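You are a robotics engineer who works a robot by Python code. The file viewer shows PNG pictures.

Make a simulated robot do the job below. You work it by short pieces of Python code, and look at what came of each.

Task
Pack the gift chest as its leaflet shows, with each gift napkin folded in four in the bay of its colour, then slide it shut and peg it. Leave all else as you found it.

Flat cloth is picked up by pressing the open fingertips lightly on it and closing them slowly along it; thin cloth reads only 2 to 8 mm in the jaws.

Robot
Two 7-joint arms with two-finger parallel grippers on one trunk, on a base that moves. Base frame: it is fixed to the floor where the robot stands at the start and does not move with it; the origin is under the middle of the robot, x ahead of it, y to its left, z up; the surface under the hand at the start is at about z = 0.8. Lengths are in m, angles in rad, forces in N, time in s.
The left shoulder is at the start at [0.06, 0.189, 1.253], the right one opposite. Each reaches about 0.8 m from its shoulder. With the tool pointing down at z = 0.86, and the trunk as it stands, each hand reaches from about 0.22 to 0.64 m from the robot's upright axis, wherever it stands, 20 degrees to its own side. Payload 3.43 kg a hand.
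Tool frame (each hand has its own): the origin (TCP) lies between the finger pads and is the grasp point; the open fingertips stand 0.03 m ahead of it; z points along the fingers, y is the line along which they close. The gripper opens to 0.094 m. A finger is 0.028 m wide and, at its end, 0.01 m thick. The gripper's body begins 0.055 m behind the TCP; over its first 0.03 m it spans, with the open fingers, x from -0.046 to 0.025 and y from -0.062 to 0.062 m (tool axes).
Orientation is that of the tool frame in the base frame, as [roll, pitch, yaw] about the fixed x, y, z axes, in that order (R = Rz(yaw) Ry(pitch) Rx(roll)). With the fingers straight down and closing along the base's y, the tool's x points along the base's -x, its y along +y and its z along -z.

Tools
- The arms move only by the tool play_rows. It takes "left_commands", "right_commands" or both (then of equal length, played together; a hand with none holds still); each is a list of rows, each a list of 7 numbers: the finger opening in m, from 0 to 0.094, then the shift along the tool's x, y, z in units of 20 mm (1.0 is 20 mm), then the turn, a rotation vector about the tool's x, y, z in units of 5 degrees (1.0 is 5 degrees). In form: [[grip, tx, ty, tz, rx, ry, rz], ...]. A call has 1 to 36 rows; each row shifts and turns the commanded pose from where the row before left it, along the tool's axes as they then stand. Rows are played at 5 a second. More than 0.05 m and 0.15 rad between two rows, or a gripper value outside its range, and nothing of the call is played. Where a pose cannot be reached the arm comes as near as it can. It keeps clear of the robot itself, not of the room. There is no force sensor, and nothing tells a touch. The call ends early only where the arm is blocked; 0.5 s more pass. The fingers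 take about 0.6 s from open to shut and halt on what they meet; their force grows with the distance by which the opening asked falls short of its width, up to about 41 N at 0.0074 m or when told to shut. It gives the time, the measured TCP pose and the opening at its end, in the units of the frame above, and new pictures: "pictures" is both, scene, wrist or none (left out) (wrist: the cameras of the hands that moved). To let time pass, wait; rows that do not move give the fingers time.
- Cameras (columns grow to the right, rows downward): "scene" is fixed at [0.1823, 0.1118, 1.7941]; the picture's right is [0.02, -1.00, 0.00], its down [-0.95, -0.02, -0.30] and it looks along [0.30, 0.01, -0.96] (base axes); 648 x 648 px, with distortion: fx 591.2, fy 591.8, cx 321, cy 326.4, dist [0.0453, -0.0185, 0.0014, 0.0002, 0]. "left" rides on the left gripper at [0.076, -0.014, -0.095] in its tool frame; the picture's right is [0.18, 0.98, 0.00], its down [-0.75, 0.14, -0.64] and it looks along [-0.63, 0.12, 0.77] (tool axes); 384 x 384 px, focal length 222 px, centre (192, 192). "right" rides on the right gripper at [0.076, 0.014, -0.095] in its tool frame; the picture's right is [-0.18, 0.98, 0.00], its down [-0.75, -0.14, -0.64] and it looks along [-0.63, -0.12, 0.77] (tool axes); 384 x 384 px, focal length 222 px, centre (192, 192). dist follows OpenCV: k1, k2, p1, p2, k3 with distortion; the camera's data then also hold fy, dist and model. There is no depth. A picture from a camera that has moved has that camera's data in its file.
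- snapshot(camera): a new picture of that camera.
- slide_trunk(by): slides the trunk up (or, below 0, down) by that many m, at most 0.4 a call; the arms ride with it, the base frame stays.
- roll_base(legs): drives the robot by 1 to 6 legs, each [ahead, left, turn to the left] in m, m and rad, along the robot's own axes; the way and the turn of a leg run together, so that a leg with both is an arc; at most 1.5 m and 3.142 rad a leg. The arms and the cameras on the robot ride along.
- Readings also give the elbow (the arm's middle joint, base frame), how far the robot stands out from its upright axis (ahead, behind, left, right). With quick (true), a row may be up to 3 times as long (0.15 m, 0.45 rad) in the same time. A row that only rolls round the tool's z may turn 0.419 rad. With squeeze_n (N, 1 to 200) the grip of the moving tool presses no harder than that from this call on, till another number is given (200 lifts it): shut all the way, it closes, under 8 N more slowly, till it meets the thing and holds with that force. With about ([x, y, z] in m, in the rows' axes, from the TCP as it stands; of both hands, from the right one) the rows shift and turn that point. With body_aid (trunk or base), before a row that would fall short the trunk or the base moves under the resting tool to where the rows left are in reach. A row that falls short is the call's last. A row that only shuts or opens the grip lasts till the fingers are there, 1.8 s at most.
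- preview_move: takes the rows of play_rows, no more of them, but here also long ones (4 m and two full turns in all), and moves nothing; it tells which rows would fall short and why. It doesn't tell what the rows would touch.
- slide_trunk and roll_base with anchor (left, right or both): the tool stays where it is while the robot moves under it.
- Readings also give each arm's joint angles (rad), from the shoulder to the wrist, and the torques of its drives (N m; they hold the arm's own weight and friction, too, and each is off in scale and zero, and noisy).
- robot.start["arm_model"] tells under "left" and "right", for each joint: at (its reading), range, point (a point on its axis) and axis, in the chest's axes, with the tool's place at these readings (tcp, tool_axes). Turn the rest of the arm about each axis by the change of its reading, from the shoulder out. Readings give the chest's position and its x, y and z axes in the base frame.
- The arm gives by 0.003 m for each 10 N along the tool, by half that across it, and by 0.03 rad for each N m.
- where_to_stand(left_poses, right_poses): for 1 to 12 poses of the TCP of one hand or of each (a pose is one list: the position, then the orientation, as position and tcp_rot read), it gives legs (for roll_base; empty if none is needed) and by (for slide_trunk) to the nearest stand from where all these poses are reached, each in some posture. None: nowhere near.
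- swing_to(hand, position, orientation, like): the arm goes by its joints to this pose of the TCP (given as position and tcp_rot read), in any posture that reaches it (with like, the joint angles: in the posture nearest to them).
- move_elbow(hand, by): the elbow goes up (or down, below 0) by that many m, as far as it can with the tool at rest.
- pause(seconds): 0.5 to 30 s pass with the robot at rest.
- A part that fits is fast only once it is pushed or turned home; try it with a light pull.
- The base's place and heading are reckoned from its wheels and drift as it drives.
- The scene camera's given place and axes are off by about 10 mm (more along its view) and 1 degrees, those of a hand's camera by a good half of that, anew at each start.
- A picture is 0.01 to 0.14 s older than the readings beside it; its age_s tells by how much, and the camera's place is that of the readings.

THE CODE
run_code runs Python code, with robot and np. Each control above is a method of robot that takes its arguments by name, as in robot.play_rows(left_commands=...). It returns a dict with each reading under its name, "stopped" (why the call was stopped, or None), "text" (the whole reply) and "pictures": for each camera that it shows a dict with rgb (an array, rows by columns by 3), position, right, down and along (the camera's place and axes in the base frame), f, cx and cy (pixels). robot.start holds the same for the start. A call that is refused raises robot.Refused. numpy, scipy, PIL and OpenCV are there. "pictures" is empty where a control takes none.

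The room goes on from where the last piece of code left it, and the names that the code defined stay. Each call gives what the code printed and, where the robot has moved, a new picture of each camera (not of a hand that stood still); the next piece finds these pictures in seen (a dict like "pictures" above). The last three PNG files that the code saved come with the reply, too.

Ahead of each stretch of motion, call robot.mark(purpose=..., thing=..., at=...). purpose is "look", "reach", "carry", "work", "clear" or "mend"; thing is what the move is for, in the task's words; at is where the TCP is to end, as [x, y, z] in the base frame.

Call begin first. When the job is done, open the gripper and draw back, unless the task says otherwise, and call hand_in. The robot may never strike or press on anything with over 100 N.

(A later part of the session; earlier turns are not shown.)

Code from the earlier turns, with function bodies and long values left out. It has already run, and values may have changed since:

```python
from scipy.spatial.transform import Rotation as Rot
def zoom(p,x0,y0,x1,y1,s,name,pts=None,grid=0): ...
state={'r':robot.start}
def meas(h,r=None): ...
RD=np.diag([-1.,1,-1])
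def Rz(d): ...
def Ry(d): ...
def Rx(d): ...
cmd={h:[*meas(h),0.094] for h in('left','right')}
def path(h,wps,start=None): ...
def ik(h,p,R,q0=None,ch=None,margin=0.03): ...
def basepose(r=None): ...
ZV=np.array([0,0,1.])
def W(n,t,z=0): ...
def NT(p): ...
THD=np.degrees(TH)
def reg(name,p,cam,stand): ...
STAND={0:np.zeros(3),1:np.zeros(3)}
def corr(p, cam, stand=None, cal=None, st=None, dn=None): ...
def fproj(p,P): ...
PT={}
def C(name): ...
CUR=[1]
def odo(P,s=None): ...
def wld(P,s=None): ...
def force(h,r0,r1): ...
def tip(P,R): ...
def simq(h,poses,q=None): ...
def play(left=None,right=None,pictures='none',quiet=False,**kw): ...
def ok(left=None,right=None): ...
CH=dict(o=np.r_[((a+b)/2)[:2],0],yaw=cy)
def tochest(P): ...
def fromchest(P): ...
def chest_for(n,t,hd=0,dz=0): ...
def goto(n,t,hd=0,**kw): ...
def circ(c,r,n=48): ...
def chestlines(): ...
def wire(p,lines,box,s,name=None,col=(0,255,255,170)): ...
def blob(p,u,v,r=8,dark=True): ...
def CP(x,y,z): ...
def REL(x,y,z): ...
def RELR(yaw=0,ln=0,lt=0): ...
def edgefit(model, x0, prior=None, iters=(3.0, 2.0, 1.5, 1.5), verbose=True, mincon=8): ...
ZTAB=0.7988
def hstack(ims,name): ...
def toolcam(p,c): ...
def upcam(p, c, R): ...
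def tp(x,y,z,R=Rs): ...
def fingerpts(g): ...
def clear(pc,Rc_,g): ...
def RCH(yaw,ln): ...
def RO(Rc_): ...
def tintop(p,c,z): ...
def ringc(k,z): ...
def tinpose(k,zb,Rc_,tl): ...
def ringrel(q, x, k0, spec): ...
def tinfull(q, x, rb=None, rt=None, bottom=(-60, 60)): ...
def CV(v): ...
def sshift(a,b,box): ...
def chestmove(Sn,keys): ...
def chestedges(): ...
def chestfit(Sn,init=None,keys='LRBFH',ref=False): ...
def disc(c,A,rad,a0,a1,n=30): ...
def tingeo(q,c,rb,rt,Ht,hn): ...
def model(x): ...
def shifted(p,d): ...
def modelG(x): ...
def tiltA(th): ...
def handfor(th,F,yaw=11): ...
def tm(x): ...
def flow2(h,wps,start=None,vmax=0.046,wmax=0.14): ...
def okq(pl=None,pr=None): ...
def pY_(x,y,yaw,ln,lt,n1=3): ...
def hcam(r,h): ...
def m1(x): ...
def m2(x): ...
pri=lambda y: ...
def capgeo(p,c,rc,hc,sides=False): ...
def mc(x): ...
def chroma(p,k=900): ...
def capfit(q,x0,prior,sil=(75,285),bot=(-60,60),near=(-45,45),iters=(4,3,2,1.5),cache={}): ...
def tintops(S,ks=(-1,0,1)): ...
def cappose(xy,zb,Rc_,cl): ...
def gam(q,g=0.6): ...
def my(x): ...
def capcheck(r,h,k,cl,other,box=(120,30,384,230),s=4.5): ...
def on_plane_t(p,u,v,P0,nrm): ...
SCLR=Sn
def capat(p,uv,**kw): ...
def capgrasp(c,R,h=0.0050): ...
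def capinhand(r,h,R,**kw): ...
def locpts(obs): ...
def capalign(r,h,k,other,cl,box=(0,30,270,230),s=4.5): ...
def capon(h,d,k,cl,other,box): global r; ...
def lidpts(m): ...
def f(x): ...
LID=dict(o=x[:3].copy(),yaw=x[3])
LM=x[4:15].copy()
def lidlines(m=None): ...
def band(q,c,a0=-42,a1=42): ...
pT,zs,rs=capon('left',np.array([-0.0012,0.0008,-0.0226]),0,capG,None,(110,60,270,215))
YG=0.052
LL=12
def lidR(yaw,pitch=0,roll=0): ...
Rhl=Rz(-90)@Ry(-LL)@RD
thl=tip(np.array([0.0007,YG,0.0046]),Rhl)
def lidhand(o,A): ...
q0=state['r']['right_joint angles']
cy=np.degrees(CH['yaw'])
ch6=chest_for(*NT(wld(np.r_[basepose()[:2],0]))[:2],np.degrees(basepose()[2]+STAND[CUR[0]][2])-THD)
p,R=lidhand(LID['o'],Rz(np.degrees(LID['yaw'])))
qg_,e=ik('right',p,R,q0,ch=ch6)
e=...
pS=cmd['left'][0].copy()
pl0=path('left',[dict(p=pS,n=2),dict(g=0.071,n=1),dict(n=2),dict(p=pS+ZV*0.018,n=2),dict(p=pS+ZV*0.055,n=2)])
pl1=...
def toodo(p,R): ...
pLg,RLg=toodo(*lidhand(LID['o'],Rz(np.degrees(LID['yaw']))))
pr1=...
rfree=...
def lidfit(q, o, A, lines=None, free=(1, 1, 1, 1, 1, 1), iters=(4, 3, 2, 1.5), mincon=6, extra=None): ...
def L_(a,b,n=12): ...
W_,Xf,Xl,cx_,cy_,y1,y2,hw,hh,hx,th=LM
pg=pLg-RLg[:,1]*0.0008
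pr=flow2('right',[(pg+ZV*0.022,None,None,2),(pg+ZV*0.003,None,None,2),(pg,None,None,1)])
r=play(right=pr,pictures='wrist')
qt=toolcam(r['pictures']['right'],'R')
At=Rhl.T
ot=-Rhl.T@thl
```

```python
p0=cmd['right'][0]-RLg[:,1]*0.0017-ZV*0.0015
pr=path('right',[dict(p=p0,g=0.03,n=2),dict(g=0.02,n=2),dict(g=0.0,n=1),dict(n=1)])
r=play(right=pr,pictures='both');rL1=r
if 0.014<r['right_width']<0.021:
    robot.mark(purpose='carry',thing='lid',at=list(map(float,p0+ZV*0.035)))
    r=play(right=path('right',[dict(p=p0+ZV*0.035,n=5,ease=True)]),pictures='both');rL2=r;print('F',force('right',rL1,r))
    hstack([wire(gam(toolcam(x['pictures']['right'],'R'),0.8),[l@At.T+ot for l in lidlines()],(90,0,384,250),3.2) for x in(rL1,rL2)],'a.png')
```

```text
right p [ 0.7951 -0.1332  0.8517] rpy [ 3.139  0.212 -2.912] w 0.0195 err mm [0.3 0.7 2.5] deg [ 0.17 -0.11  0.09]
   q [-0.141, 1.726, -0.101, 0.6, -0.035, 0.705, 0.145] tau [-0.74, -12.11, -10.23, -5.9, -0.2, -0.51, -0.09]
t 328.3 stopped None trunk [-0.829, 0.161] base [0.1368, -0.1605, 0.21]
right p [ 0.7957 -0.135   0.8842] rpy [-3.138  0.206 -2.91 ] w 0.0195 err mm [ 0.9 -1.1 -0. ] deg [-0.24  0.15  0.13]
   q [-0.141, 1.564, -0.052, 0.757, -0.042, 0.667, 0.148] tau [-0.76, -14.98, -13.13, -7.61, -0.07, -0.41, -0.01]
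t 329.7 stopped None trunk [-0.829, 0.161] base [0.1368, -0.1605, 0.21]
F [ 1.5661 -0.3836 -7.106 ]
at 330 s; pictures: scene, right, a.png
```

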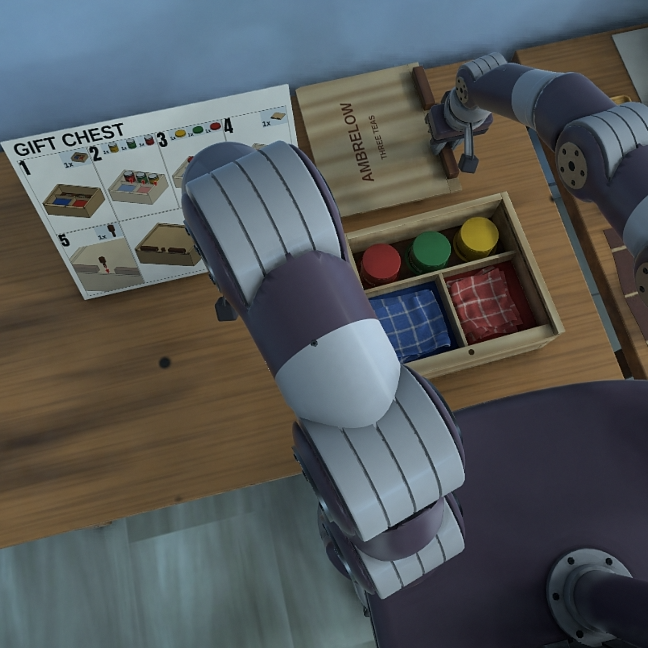

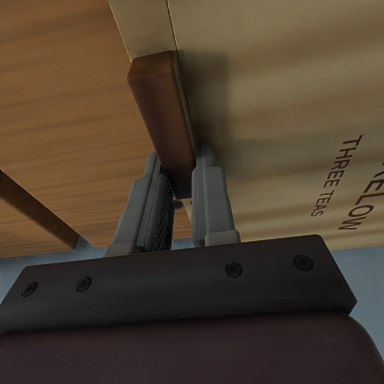

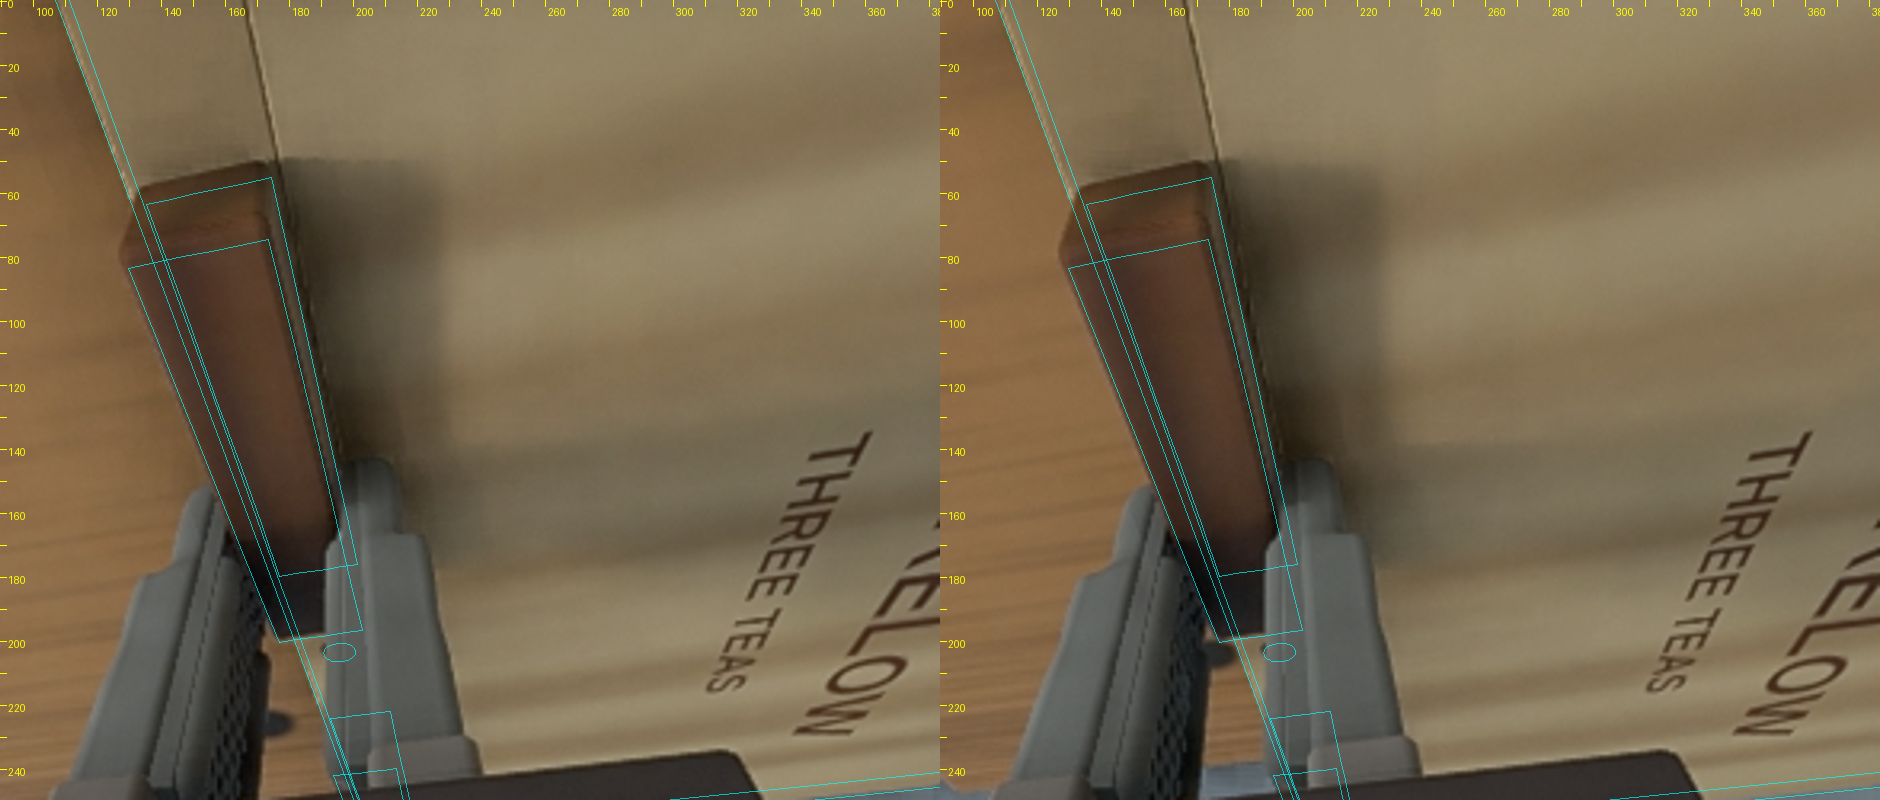

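```python
hdB=np.degrees(basepose()[2]+STAND[CUR[0]][2]);y0_=np.degrees(LID['yaw'])
def lh(n,t,z,yaw): return toodo(*lidhand(W(n,t,z),Rz(yaw)))
oF=NT(wld(REL(0.315,-0.24,0)));print(oF,hdB)
wp=[(*lh(0.795,-0.30,0.925,y0_),None,3),(*lh(0.70,-0.335,0.945,y0_-9),None,3),(*lh(0.55,-0.39,0.945,y0_-45),None,5),(*lh(oF[0]+0.012,oF[1],0.945,hdB+8),None,5),(*lh(oF[0],oF[1],0.945,hdB),None,3)]
pr=flow2('right',wp,wmax=0.125)
cor=np.array([(Xf,W_,-th),(Xf,-W_,-th),(Xl,W_,-th),(Xl,-W_,-th)])
for p,R,g in pr[::2]:
    A=Rz(np.degrees(STAND[CUR[0]][2]))@R@Rhl.T;o=wld(p)-A@thl;Cn=np.array([NT(c) for c in cor@A.T+o]);print('n',np.round([Cn[:,0].min(),Cn[:,0].max()],3),'t',np.round([Cn[:,1].min(),Cn[:,1].max()],3),'z',round(Cn[:,2].min(),3))
print(np.round(simq('right',pr)[::3],2));o_=ok(None,pr)
```

```text
[ 0.4158 -0.424   0.    ] 14.437937550539361
n [0.661 0.949] t [-0.309 -0.059] z 0.876
n [0.649 0.937] t [-0.313 -0.064] z 0.919
n [0.593 0.897] t [-0.346 -0.078] z 0.936
n [0.533 0.867] t [-0.391 -0.085] z 0.939
n [0.489 0.851] t [-0.437 -0.093] z 0.939
n [0.454 0.829] t [-0.478 -0.11 ] z 0.939
n [0.428 0.797] t [-0.514 -0.139] z 0.939
n [0.405 0.752] t [-0.544 -0.18 ] z 0.939
n [0.394 0.702] t [-0.562 -0.227] z 0.939
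n [0.399 0.669] t [-0.566 -0.261] z 0.939
n [0.405 0.65 ] t [-0.566 -0.282] z 0.939
[[-0.14  1.46 -0.06  0.88 -0.04  0.65  0.15  0.  ]
 [-0.13  1.18 -0.    1.23 -0.07  0.52  0.22  0.  ]
 [-0.12  0.79  0.31  1.61 -0.31  0.24  0.66  0.  ]
 [-0.15  0.55  0.59  1.71 -0.82  0.18  1.5   0.  ]
 [-0.17  0.32  0.88  1.72 -1.    0.21  2.03  0.  ]
 [-0.19  0.12  1.09  1.74 -0.96  0.25  2.34  0.  ]
 [-0.19  0.08  1.13  1.75 -0.82  0.28  2.47  0.  ]]
every row is in reach
at 330 s; pictures: scene
```

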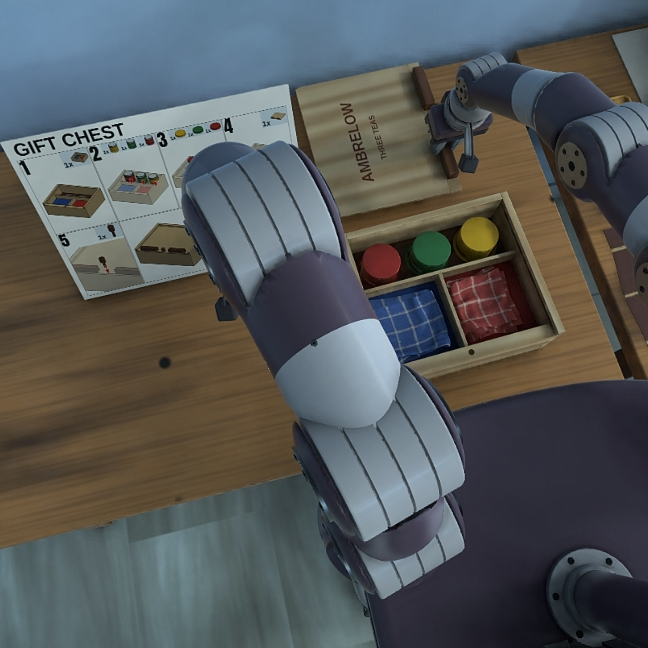

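```python
wp[3]=(*lh(oF[0]+0.012,oF[1],0.945,hdB+5),None,5);wp[4]=(*lh(oF[0],oF[1],0.945,hdB-6),None,3)
pr=flow2('right',wp,wmax=0.125)
if ok(None,pr):
    robot.mark(purpose='carry',thing='lid',at=list(map(float,odo(W(0.112,-0.17,0.979)))))
    r=play(right=pr,pictures='wrist');rL3=r
    print('lid in hand, shift px',sshift(rL2['pictures']['right'],r['pictures']['right'],(300,130,384,235)),sshift(rL2['pictures']['right'],r['pictures']['right'],(115,40,185,95)))
    if r['ok']:
        r=goto(-0.213,0.0,3.2)
        pl_=robot.snapshot(camera='left')['pictures']['left'];pr_=robot.snapshot(camera='right')['pictures']['right'];Sn=r['pictures']['scene']
        reg('L16',pl_,'L',CUR[0]);reg('R16',pr_,'R',CUR[0])
        pm,Rm=meas('right',r);A=Rz(np.degrees(STAND[CUR[0]][2]))@Rm@Rhl.T;o=wld(pm)-A@thl
        wire(corr(Sn,'S'),[l@A.T+o for l in lidlines()]+chestlines()[:2],(330,180,648,620),2.6,'a.png')
        wire(C('L16'),chestlines()[:4]+[circ(PT[k],0.003) for k in('knot','lfL','lfR')],(0,0,384,270),3,'l.png')
```

```text
every row is in reach
right p [ 0.4898 -0.2729  0.9793] rpy [3.138 0.207 1.682] w 0.0195 err mm [ 0.3 -1.3  0.4] deg [ 0.16 -0.19  0.38]
   q [-0.182, 0.084, 1.148, 1.695, -0.649, 0.332, 2.478] tau [-0.65, -7.19, -8.99, -3.19, -0.3, 0.04, -0.05]
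t 334.1 stopped None trunk [-0.829, 0.161] base [0.1368, -0.1605, 0.21]
lid in hand, shift px [-0.508  -0.4168] [ 12.907  -23.1357]
leg [-0.30896638456090475, 0.1922032225505899, 0.056933730148759326]
left p [0.1261 0.324  1.0221] rpy [-3.101  0.103  2.877] w 0.0851 err mm [0. 0. 0.] deg [0. 0. 0.]
   q [0.276, 0.309, 0.78, 1.587, 0.244, 0.433, -1.023] tau [-0.87, -9.9, -9.45, -2.54, 0.02, -0.06, 0.03]
right p [ 0.145  -0.1389  0.9797] rpy [3.141 0.211 1.725] w 0.0195 err mm [0. 0. 0.] deg [0. 0. 0.]
   q [-0.183, 0.086, 1.147, 1.693, -0.646, 0.34, 2.482] tau [-0.87, -6.8, -9.82, -3.91, -0.18, 0.14, -0.04]
t 336.9 stopped None trunk [-0.831, 0.159] base [-0.209, -0.0465, 0.263]
stand 7 [ 0.0026 -0.0066  0.042 ] NT [-0.2132  0.0003  0.    ]
at 337 s; pictures: scene, right, left, a.png, l.png
```

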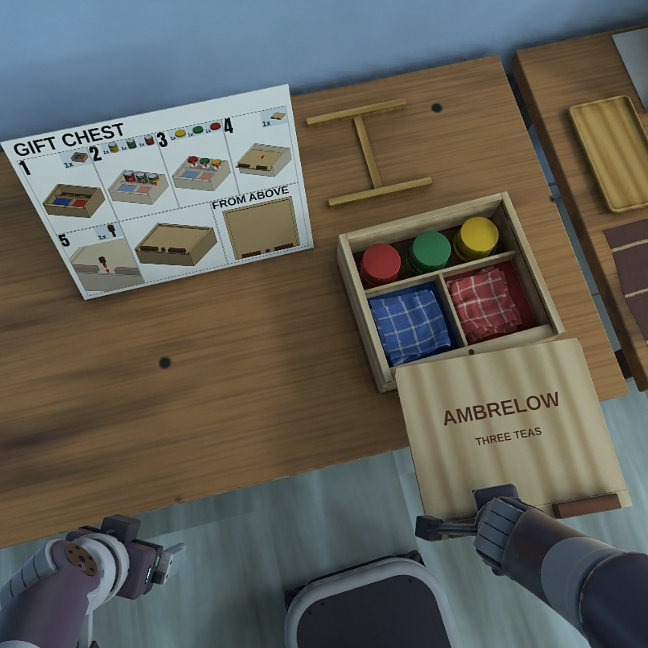

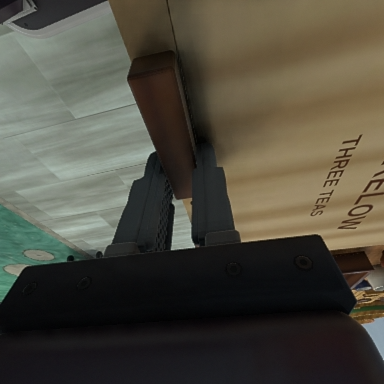

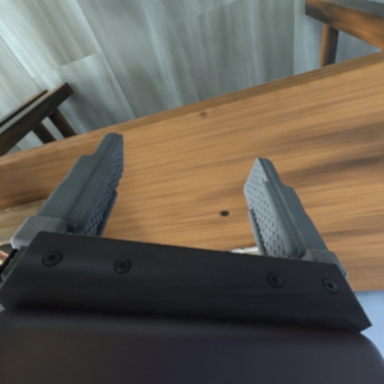

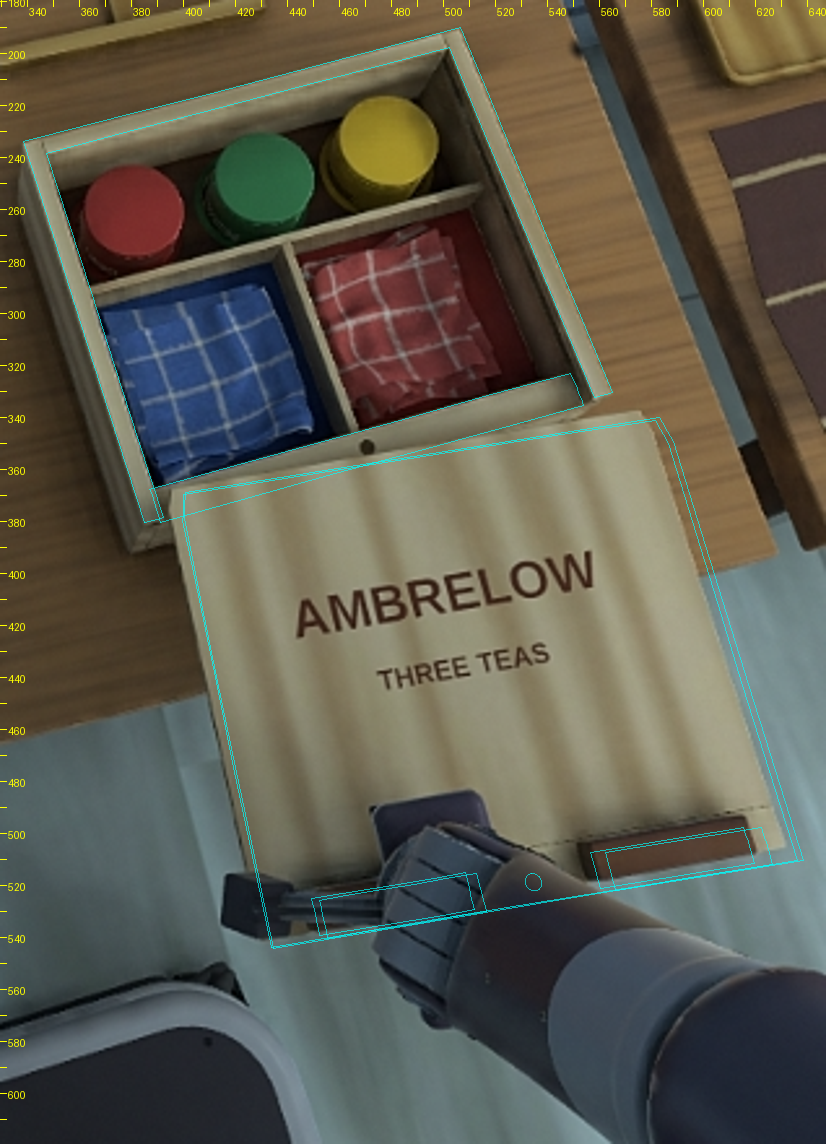

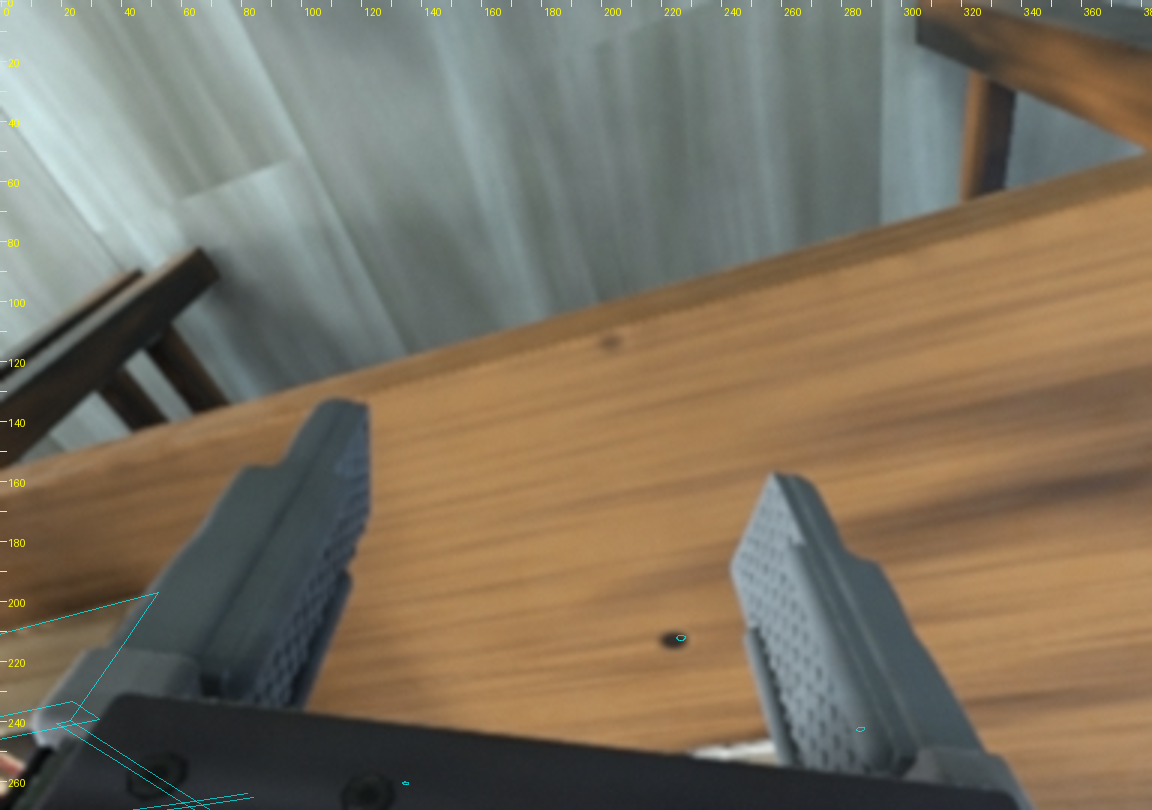

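```python
S0_=corr(SCLR,'S');S=corr(Sn,'S')
A0=Rz(np.degrees(LID['yaw']))
def outline(S,o,A,m,skip=None):
    W_,Xf,Xl=m;c=A.T@(S['position']-o);L=[]
    zz=lambda vis:-th if vis else 0.0         # the lower edge is the outline where the side face shows
    L.append(L_((0.02,W_,zz(c[1]>W_)),(0.21,W_,zz(c[1]>W_)),30));L.append(L_((0.0,-W_,zz(c[1]<-W_)),(0.21,-W_,zz(c[1]<-W_)),30))
    L.append(L_((Xl,0.13,zz(c[0]>Xl)),(Xl,-0.13,zz(c[0]>Xl)),40))
    L+=[L_((Xf,0.122,0),(Xf,0.138,0),5),L_((Xf,-0.122,0),(Xf,-0.138,0),5)]
    return L
def m0(x):
    A=Rz(np.degrees(x[2]));o=np.r_[x[:2],0.8168];L=outline(S0_,o,A,x[3:6]);L[0]=L[0]*[1,1,0];L[2]=L[2]*[1,1,0];L+=[L_((x[4],-0.02,0),(x[4],0.02,0),8),circ((0,0,0),0.0043)[::3]]
    return [(S0_,l@A.T+o) for l in L]
x=edgefit(m0,np.r_[LID['o'][:2],LID['yaw'],W_,Xf,Xl],iters=(2,1.5,1.2));print(x[3:],W_,Xf,Xl);LS=x[3:].copy()
pm,Rm=meas('right',r);Ak=Rz(np.degrees(STAND[CUR[0]][2]))@Rm@Rhl.T;ok_=wld(pm)-Ak@thl
o=ok_+np.array([0.003,0.008,0]);A=Ak
def ypr(A):
    B=Rz(np.degrees(CH['yaw'])).T@A;return np.degrees([np.arctan2(B[1,0],B[0,0]),np.arcsin(B[2,0]),np.arcsin(B[2,1])])
print('kinematic',tochest(ok_),ypr(Ak))
for fr,nm in[((1,1,0.00001,0.00001,0.00001,1),'xy,yaw'),((1,1,1,0.00001,0.00001,1),'+z'),((1,1,1,1,1,1),'all')]:
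    o1,A1=lidfit([(S,outline(S,o,A,LS)[:3]+outline(S,o,A,LS)[4:])],o,A,free=fr,iters=(5,3,2,1.5,1.2));print(nm,tochest(o1),ypr(A1))
    if nm=='xy,yaw': o,A=o1,A1
hstack([wire(S,[l@A1.T+o1 for l in lidlines()[:2]],b,s) for b,s in[((380,355,430,400),12),((545,325,600,370),12),((590,480,640,525),12)]],'a.png')
```

```text
x [ 0.8545 -0.0809  1.8411  0.1418 -0.0111  0.2336] rms px 0.15 n 132 sd mm [0.18 0.33 1.09 0.12 0.41 0.36]
[ 0.1418 -0.0111  0.2336] 0.1419441495451314 -0.010676605675530183 0.23402355453547685
kinematic [-0.2443  0.0163  0.9458] [-6.52    0.0332 -0.0894]
x [ 0.0008 -0.0014 -0.      0.      0.      0.0151] rms px 0.26 n 96 sd mm [0.11 0.16 0.01 0.01 0.01 1.12]
xy,yaw [-0.2387  0.0214  0.9458] [-5.6546  0.0332 -0.0894]
x [ 0.0017 -0.0025 -0.0068  0.      0.     -0.0042] rms px 0.27 n 109 sd mm [0.17 0.24 0.55 0.01 0.01 0.98]
+z [-0.2379  0.0185  0.939 ] [-5.895   0.0332 -0.0894]
x [ 0.0009 -0.0024 -0.0031  0.0193  0.0023 -0.0005] rms px 0.18 n 110 sd mm [0.44 0.23 1.48 7.86 4.67 2.15]
all [-0.2386  0.0189  0.9427] [-5.6853  0.1379  1.0182]
at 337 s; pictures: a.png
```

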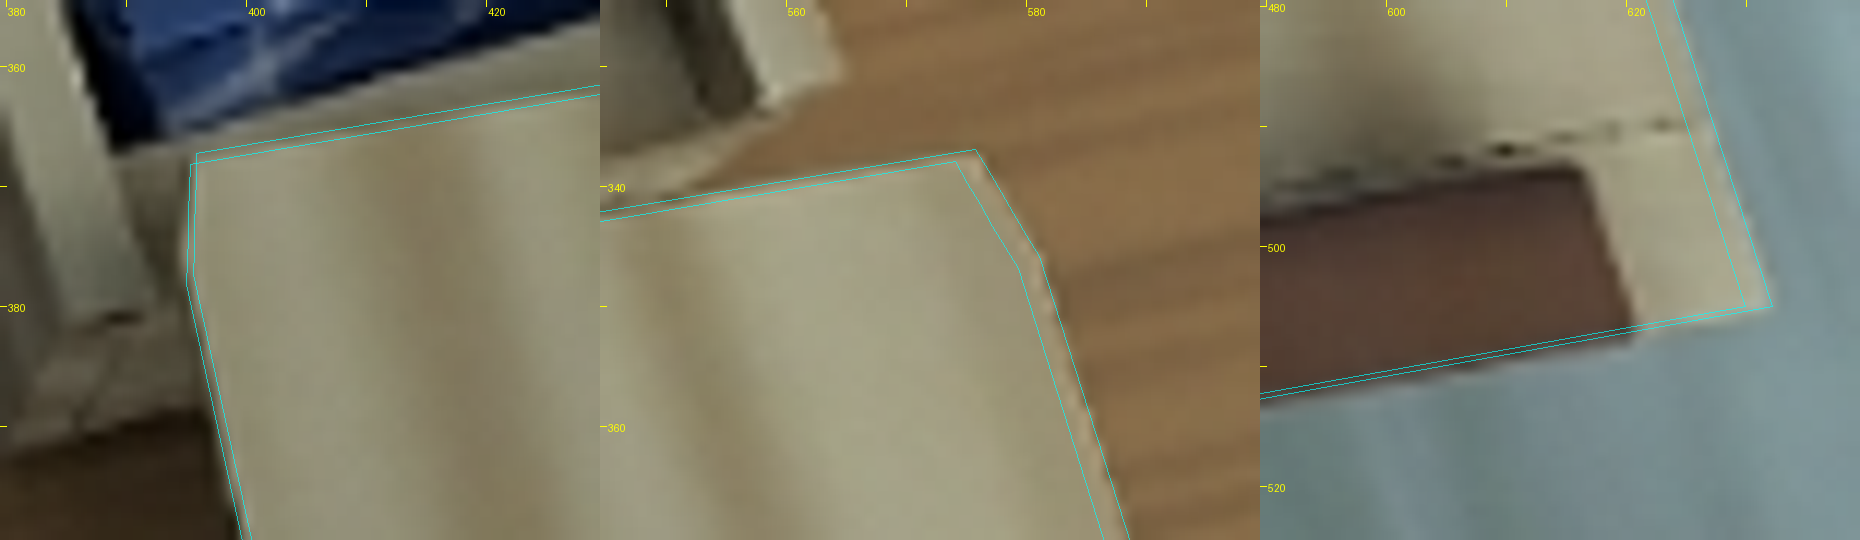

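```python
thl=thl+np.array([0,-0.002,0.001])
def lidkin(r):
    pm,Rm=meas('right',r);A=Rz(np.degrees(STAND[CUR[0]][2]))@Rm@Rhl.T;return wld(pm)-A@thl,A
ok_,Ak=lidkin(r);STAND[CUR[0]][2]+=np.radians(0.75)
ok_,Ak=lidkin(r);STAND[CUR[0]][:2]+=(fromchest([-0.2385,0.0195,0])-ok_)[:2]
ok_,Ak=lidkin(r);print(STAND[CUR[0]],tochest(ok_),ypr(Ak),'knot px',fproj(C('L16'),PT['knot'][None]),blob(pl_,224,212,7))
TIPL=np.array([LS[2],LS[0]-cy_,-th]);TIPR=TIPL*[1,-1,1]
def lidat(tipl,yaw,pitch=0,roll=0):
    # hand pose that puts the lid's lower left tip at tipl (chest frame)
    A=Rz(np.degrees(CH['yaw']))@lidR(yaw,pitch,roll);return toodo(*lidhand(fromchest(tipl)-A@TIPL,A))
pR,RR=lidat((0.009,0.1275,0.899),-6,0,0.4)
pr=flow2('right',[(pR+ZV*0.018,RR,None,4),(pR,RR,None,4)])
best=None
for yaw,ln in[(-80,33),(-72,30),(-65,28)]:
    Rc_=RCH(yaw,ln);cam=np.array([-0.005,0.14,0])-0.225*np.r_[np.cos(np.radians(yaw)),np.sin(np.radians(yaw)),0]+ZV*1.02
    pc_=cam-Rc_@np.array([0.079,-0.0157,-0.098]);pl=flow2('left',[(CP(*pc_),RO(Rc_),0.088,9)]);o_,t_=okq(pl,pr)
    q_=upcam(pl_,'L',Rc_);print(yaw,ln,o_,np.round(pc_,3),np.round(simq('left',pl)[-1],2),np.round(fproj(q_,np.array([(0,0.14,0.89),(0,0,0.89),(0,-0.14,0.89)])-pc_)).tolist())
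    if o_ and best is None: best=pl
```

```text
[ 0.0058 -0.0086  0.0551] [-0.2385  0.0195  0.9448] [-5.77    0.0332 -0.0894] knot px [[223.6893 212.7929]] [224.0691 213.0077]
-80 33 True [-0.008  0.246  0.981] [-0.19  0.83  0.67  0.96  0.93  0.68 -1.95  0.  ] [[174.0, 142.0], [153.0, 180.0], [143.0, 199.0]]
-72 30 True [-0.023  0.247  0.975] [-0.23  0.71  0.82  0.99  0.96  0.55 -1.85  0.  ] [[172.0, 155.0], [140.0, 190.0], [124.0, 208.0]]
-65 28 True [-0.037  0.246  0.971] [-0.27  0.64  0.89  1.04  1.    0.44 -1.76  0.  ] [[171.0, 163.0], [129.0, 195.0], [107.0, 212.0]]
at 337 s; pictures: scene
```

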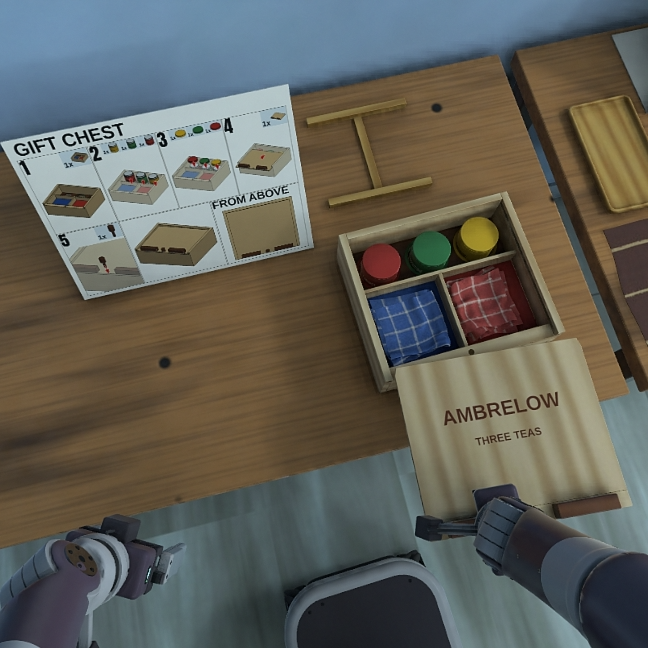

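```python
robot.mark(purpose='carry',thing='lid',at=list(map(float,pR)))
r=play(left=best,right=pr,pictures='both');rfree=r
def lidview(r,name='l.png',box=(110,95,260,235),s=7,dA=None):
    o,A=lidkin(r);Ln=corr(r['pictures']['left'],'L',CUR[0]);print('kin tips',np.round(tochest(o+A@TIPL),4),np.round(tochest(o+A@TIPR),4),np.round(ypr(A),2))
    ls=[l@A.T+o for l in lidlines()[:2]]
    wire(gam(Ln,0.8),ls+chestlines()[:3],box,s,name);return Ln,o,A,ls
Ln,o,A,ls=lidview(r);S=corr(r['pictures']['scene'],'S')
hstack([wire(S,ls+chestlines()[:2],b,s) for b,s in[((375,355,425,400),14),((535,315,590,360),14)]],'a.png')
zoom(gam(Ln,0.8),110,95,260,235,7,'b.png',grid=10)
```

```text
left p [0.3215 0.0843 0.9833] rpy [-3.139  0.572  2.004] w 0.0867 err mm [2.6 1.1 2.5] deg [0.15 0.21 0.13]
   q [-0.192, 0.777, 0.803, 0.84, 0.885, 0.71, -1.894] tau [-0.45, -15.08, -10.14, -3.22, 0.43, 0.1, -0.06]
right p [ 0.1472 -0.1432  0.9386] rpy [3.14  0.2   1.726] w 0.0195 err mm [-0.1  0.7 -0.8] deg [ 0.15 -0.07  0.3 ]
   q [-0.162, 0.162, 1.283, 1.532, -0.747, 0.29, 2.567] tau [-0.81, -7.98, -8.83, -3.4, -0.33, 0.05, 0.03]
t 339.7 stopped None trunk [-0.831, 0.159] base [-0.209, -0.0465, 0.263]
kin tips [0.0089 0.1296 0.8988] [-0.0186 -0.1456  0.8962] [-5.7   0.09  0.54]
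at 340 s; pictures: scene, right, left, l.png, a.png, b.png
```

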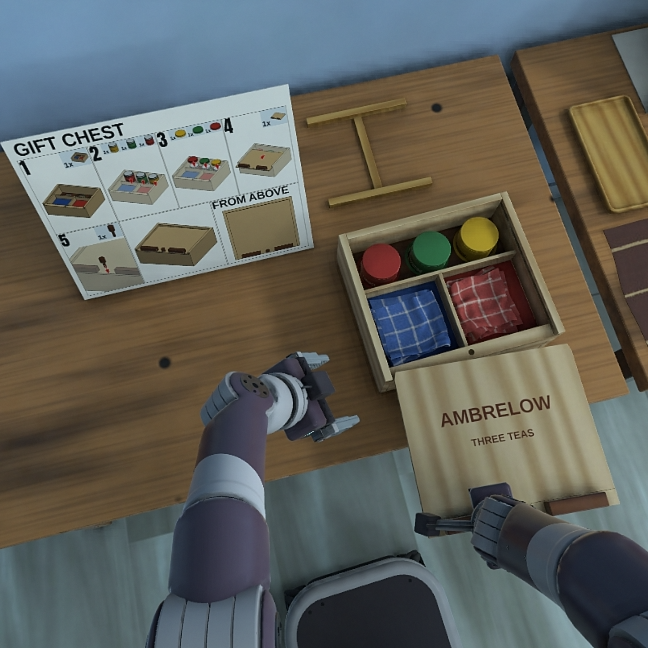

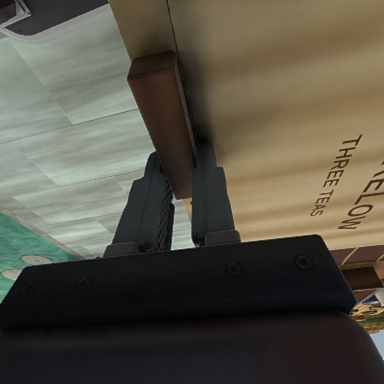

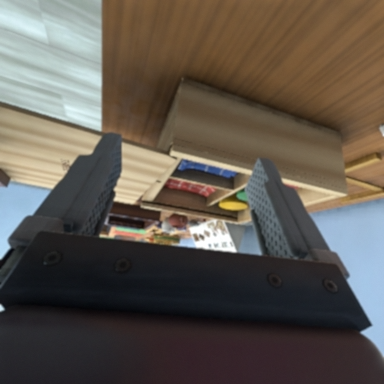

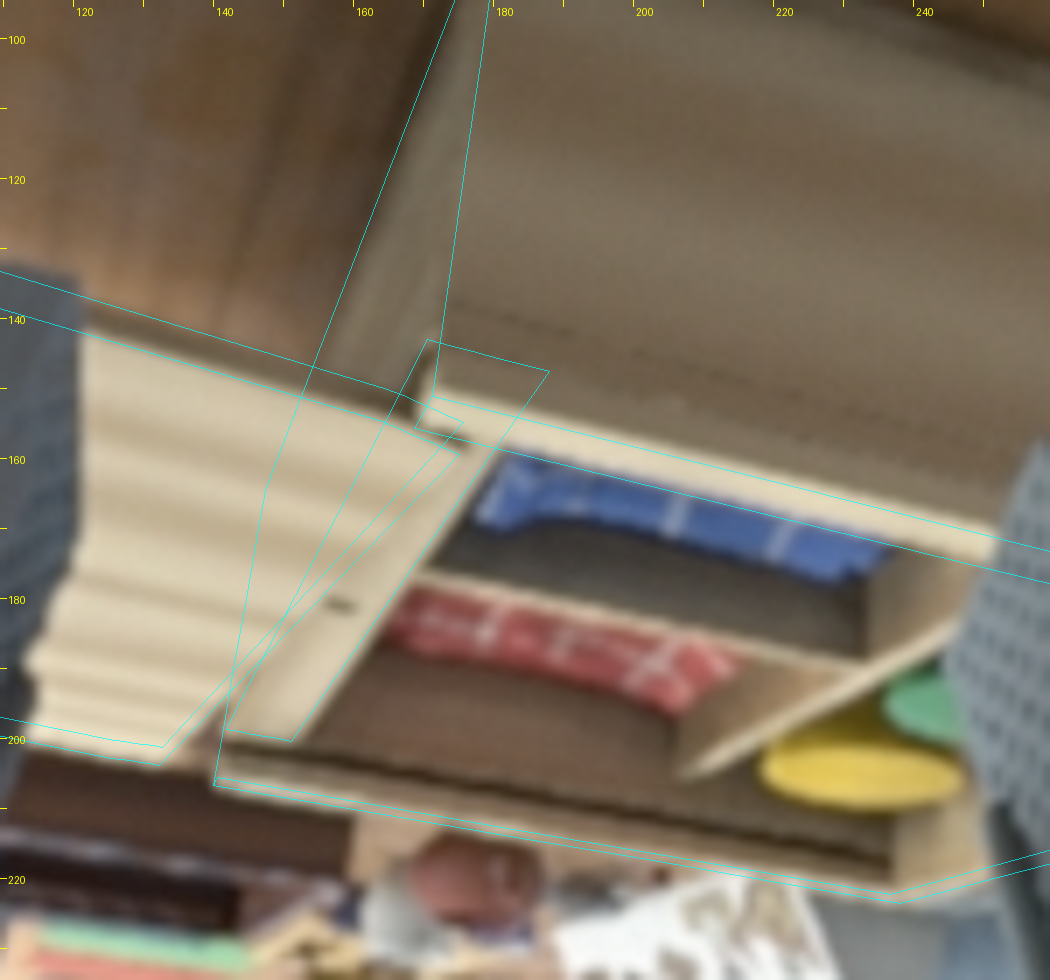

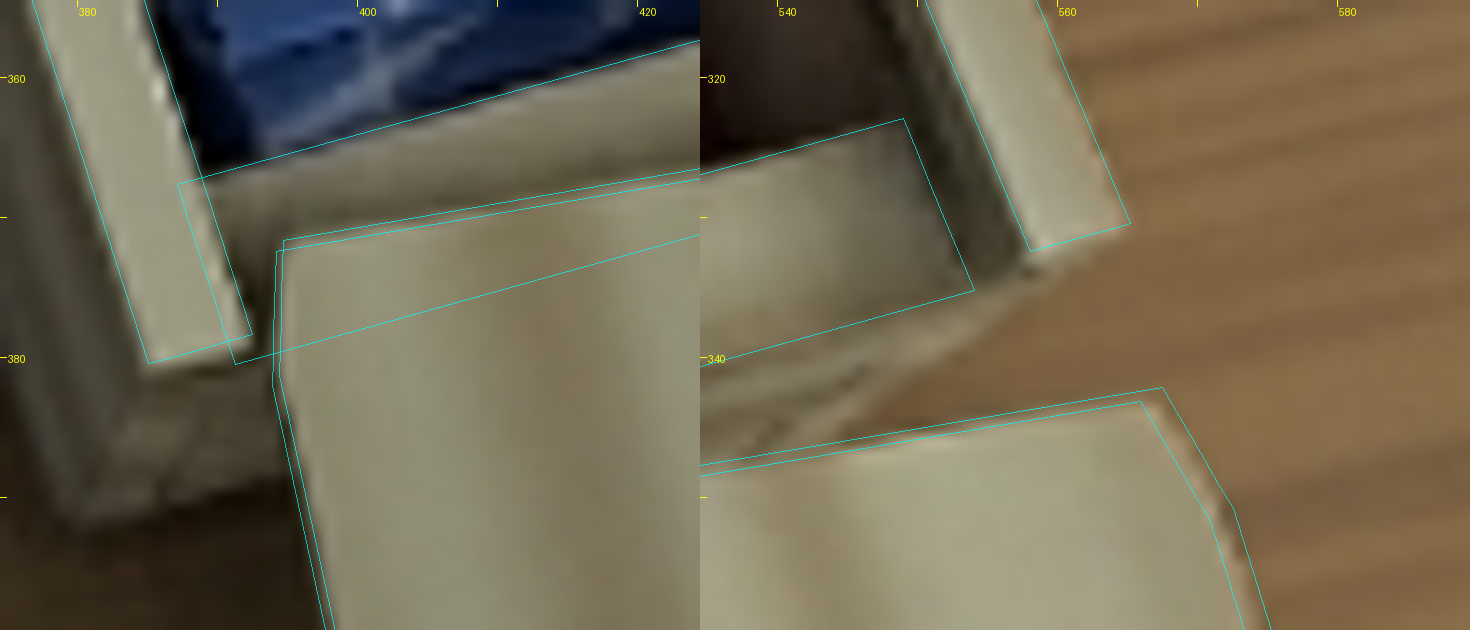

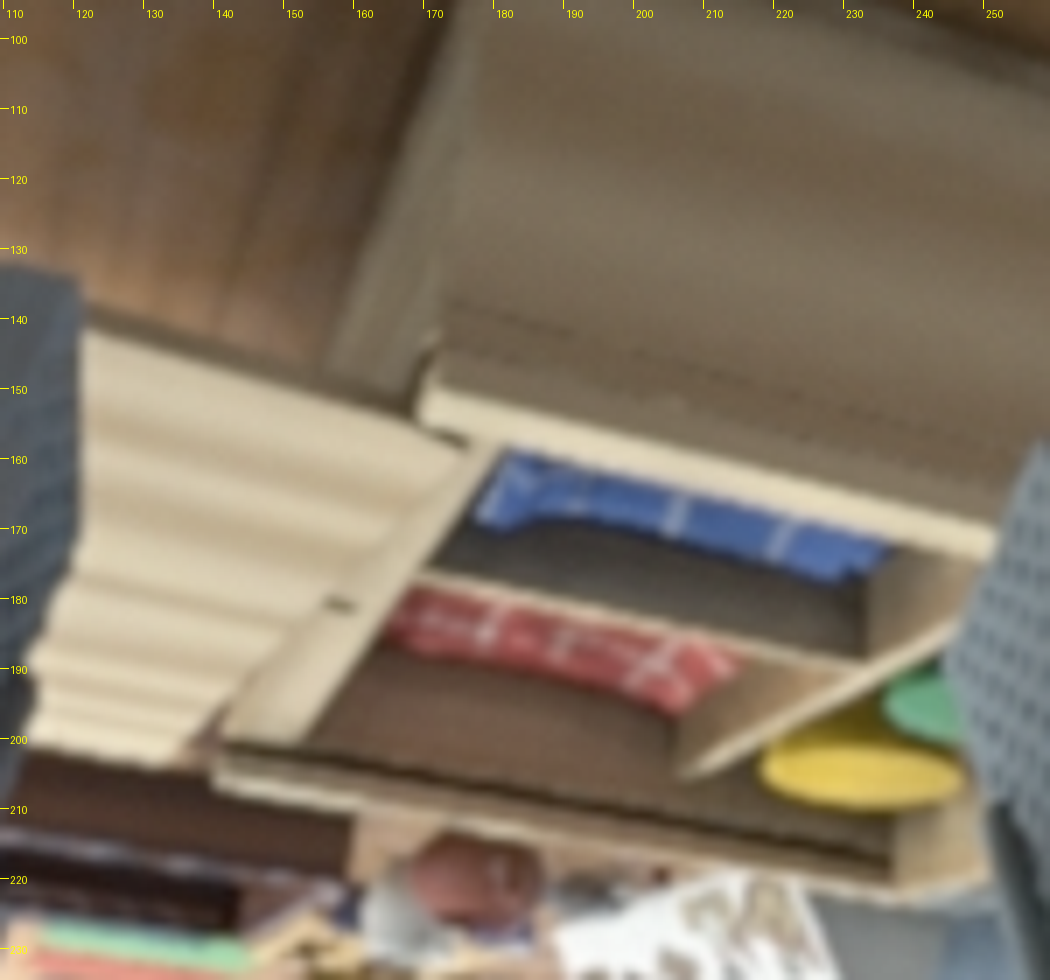

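```python
def camd(p,d):
    q=dict(p);R=Rot.from_rotvec(d[3:]).as_matrix();q['position']=p['position']+d[:3]
    for k in('right','down','along'): q[k]=R@p[k]
    return q
def jointfit(r,xmax=0.205,show=True,useS=True):
    o,A=lidkin(r);Ln=gam(corr(r['pictures']['left'],'L',CUR[0]),0.8);S=corr(r['pictures']['scene'],'S')
    xo=tochest(o)[0];xm=min(xmax,-xo-0.012)
    CE=[L_((0.004,0.1482,0.9053),(0.075,0.1482,0.9053)),L_((0.17,0.1482,0.9053),(0.25,0.1482,0.9053),8),L_((0.03,0.1362,0.9053),(0.075,0.1362,0.9053)),L_((0.005,-0.1482,0.9053),(0.2,-0.1482,0.9053),16),L_((0.01,0.1482,ZTAB),(0.25,0.1482,ZTAB),16),L_((0.2565,0.1482,0.81),(0.2565,0.1482,0.895),8)]
    if xo<-0.22: CE+=[L_((0.0213,0.10,0.8888),(0.0213,-0.12,0.8888),16),L_((0.03,-0.1362,0.8888),(0.2,-0.1362,0.8888),14)]
    def m(x):
        q=camd(Ln,x[6:]);o_,A_=o+x[:3],Rot.from_rotvec(x[3:6]).as_matrix()@A;T=lambda l:l@A_.T+o_
        L=[(q,fromchest(l)) for l in CE]
        a=-xo
        L+=[(q,T(L_((a-0.05,LS[0],0),(xm,LS[0],0),14))),(q,T(L_((a-0.05,-LS[0],0),(xm-0.005,-LS[0],0),14))),(q,T(L_((max(a-0.19,0.02),LS[0],0),(a-0.10,LS[0],0),10))),(q,T(L_((max(a-0.23,0.0),-LS[0],0),(a-0.17,-LS[0],0),8)))]
        if useS:
            L+=[(S,T(L_((0.04,LS[0],-th),(xm,LS[0],-th),24))),(S,T(L_((0.0,-LS[0],0),(xm,-LS[0],0),30))),(S,T(L_((LS[2],0.125,0),(LS[2],-0.13,0),36))),(S,T(L_((LS[1],-0.122,0),(LS[1],-0.138,0),5)))]
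        return L
    sg=np.r_[[0.002]*3,[0.003]*3,[0.001]*3,[0.002]*3]
    x=edgefit(m,np.zeros(12),prior=lambda y:y/sg,iters=(2.5,2,1.5,1.2),mincon=6,verbose=False)
    o_,A_=o+x[:3],Rot.from_rotvec(x[3:6]).as_matrix()@A
    print('fit tips',np.round(tochest(o_+A_@TIPL),4),np.round(tochest(o_+A_@TIPR),4),np.round(ypr(A_),2),'origin',np.round(tochest(o_),4),'cam',np.round(x[6:9]*1000,1),np.round(np.degrees(x[9:]),2))
    if show: wire(camd(Ln,x[6:]),[l for p,l in m(x) if p is not S],(0,60,384,240),4,'l.png')
    return o_,A_,camd(Ln,x[6:])
o_,A_,Lq=jointfit(r)
```

```text
fit tips [0.0091 0.1292 0.8988] [-0.0185 -0.1459  0.8935] [-5.73  0.19  1.09] origin [-0.2371  0.0149  0.9014] cam [-4.3  1.7  6.9] [ 0.99 -0.02  0.05]
at 340 s; pictures: l.png
```

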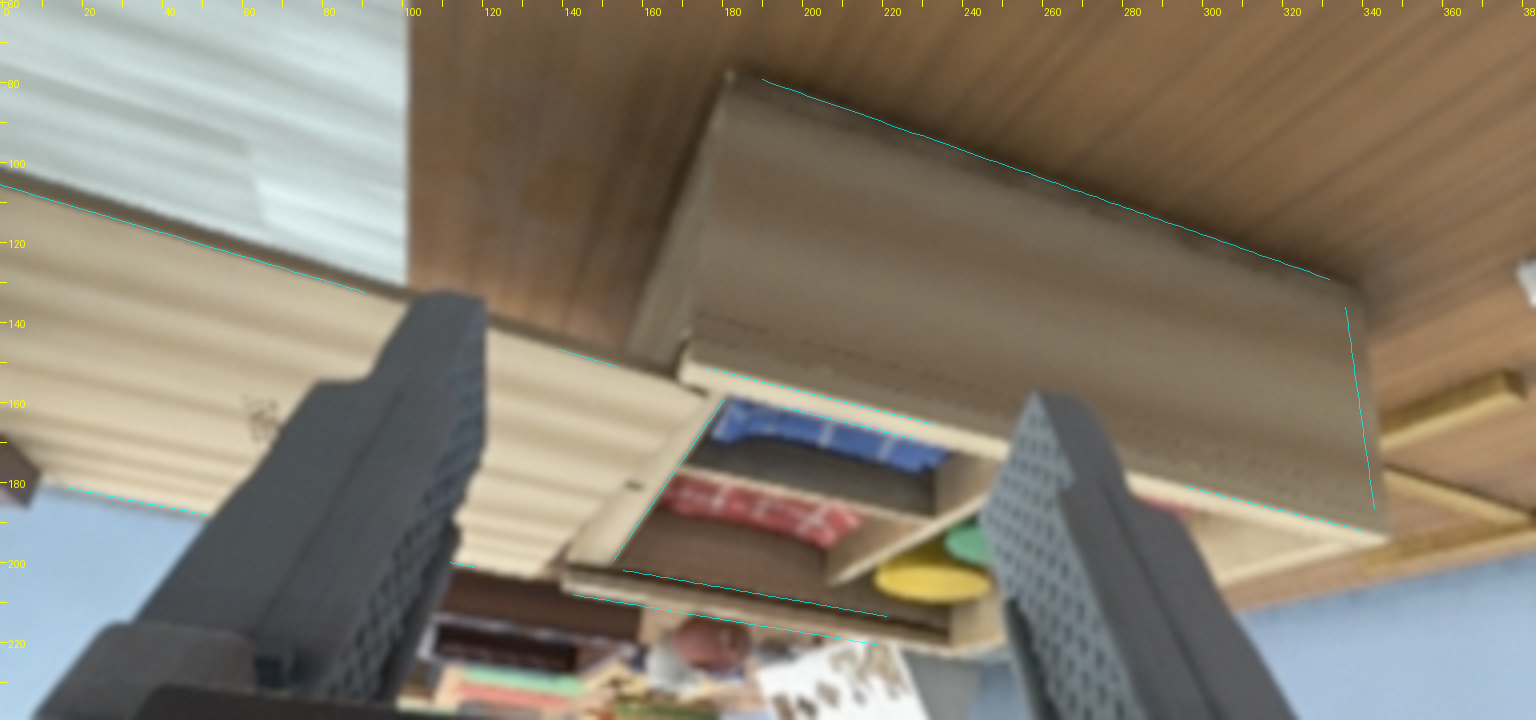

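```python
def jointfit(r,xmax=0.205,show=True,useS=True):
    o,A=lidkin(r);Ln=gam(corr(r['pictures']['left'],'L',CUR[0]),0.8);S=corr(r['pictures']['scene'],'S')
    xo=tochest(o)[0];xm=min(xmax,-xo-0.012)
    CE=[L_((0.004,0.1482,0.9053),(0.075,0.1482,0.9053)),L_((0.17,0.1482,0.9053),(0.25,0.1482,0.9053),8),L_((0.005,-0.1482,0.9053),(0.12,-0.1482,0.9053),16)]
    if xo<-0.22: CE+=[L_((0.03,0.1362,0.9053),(0.075,0.1362,0.9053)),L_((0.0213,0.10,0.8888),(0.0213,-0.12,0.8888),16),L_((0.003,-0.1362,0.8888),(0.018,-0.1362,0.8888),5)]
    def m(x):
        q=camd(Ln,x[6:12]);o_,A_=o+x[:3],Rot.from_rotvec(x[3:6]).as_matrix()@A;T=lambda l:l@A_.T+o_
        L=[(q,fromchest(l)) for l in CE]
        a=-xo
        L+=[(q,T(L_((a-0.05,LS[0],0),(xm,LS[0],0),14))),(q,T(L_((a-0.045,-LS[0],0),(xm-0.0,-LS[0],0),8))),(q,T(L_((max(a-0.19,0.02),LS[0],0),(a-0.10,LS[0],0),10))),(q,T(L_((max(a-0.23,0.0),-LS[0],0),(a-0.17,-LS[0],0),8))),(q,T(L_((max(a-0.19,0.02),LS[0],-x[12]),(a-0.10,LS[0],-x[12]),10)))]
        if useS:
            L+=[(S,T(L_((0.04,LS[0],-x[12]),(xm,LS[0],-x[12]),24))),(S,T(L_((0.0,-LS[0],0),(xm,-LS[0],0),30))),(S,T(L_((LS[2],0.125,0),(LS[2],-0.13,0),36))),(S,T(L_((LS[1],-0.122,0),(LS[1],-0.138,0),5)))]
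        return L
    sg=np.r_[[0.002]*3,[0.003]*3,[0.0007]*3,[0.0015]*3,0.001];x0=np.r_[np.zeros(12),0.0055]
    x=edgefit(m,x0,prior=lambda y:(y-x0)/sg,iters=(1.8,1.5,1.2,1.2),mincon=8,verbose=False)
    o_,A_=o+x[:3],Rot.from_rotvec(x[3:6]).as_matrix()@A
    print('top of tips',np.round(tochest(o_+A_@(TIPL*[1,1,0])),4),np.round(tochest(o_+A_@(TIPR*[1,1,0])),4),np.round(ypr(A_),2),'origin',np.round(tochest(o_),4),'thick',round(x[12],4),'cam',np.round(x[6:9]*1000,1),np.round(np.degrees(x[9:12]),2))
    if show: wire(camd(Ln,x[6:12]),[l for p,l in m(x) if p is not S],(0,90,280,230),5.5,'l.png')
    return o_,A_,camd(Ln,x[6:12])
o_,A_,Lq=jointfit(r);o2,A2,_=jointfit(r,useS=False,show=False)
```

```text
top of tips [0.0091 0.1293 0.9048] [-0.0185 -0.1458  0.8997] [-5.73  0.17  1.05] origin [-0.2371  0.0151  0.9015] thick 0.0045 cam [ 0.2 -4.4  0.5] [ 0.46 -0.09 -0.07]
top of tips [0.0086 0.1289 0.9047] [-0.0185 -0.1462  0.9005] [-5.64  0.19  0.87] origin [-0.2374  0.0143  0.9018] thick 0.0045 cam [ 0.4 -3.9  0.6] [ 0.39 -0.03 -0.12]
at 340 s; pictures: l.png
```

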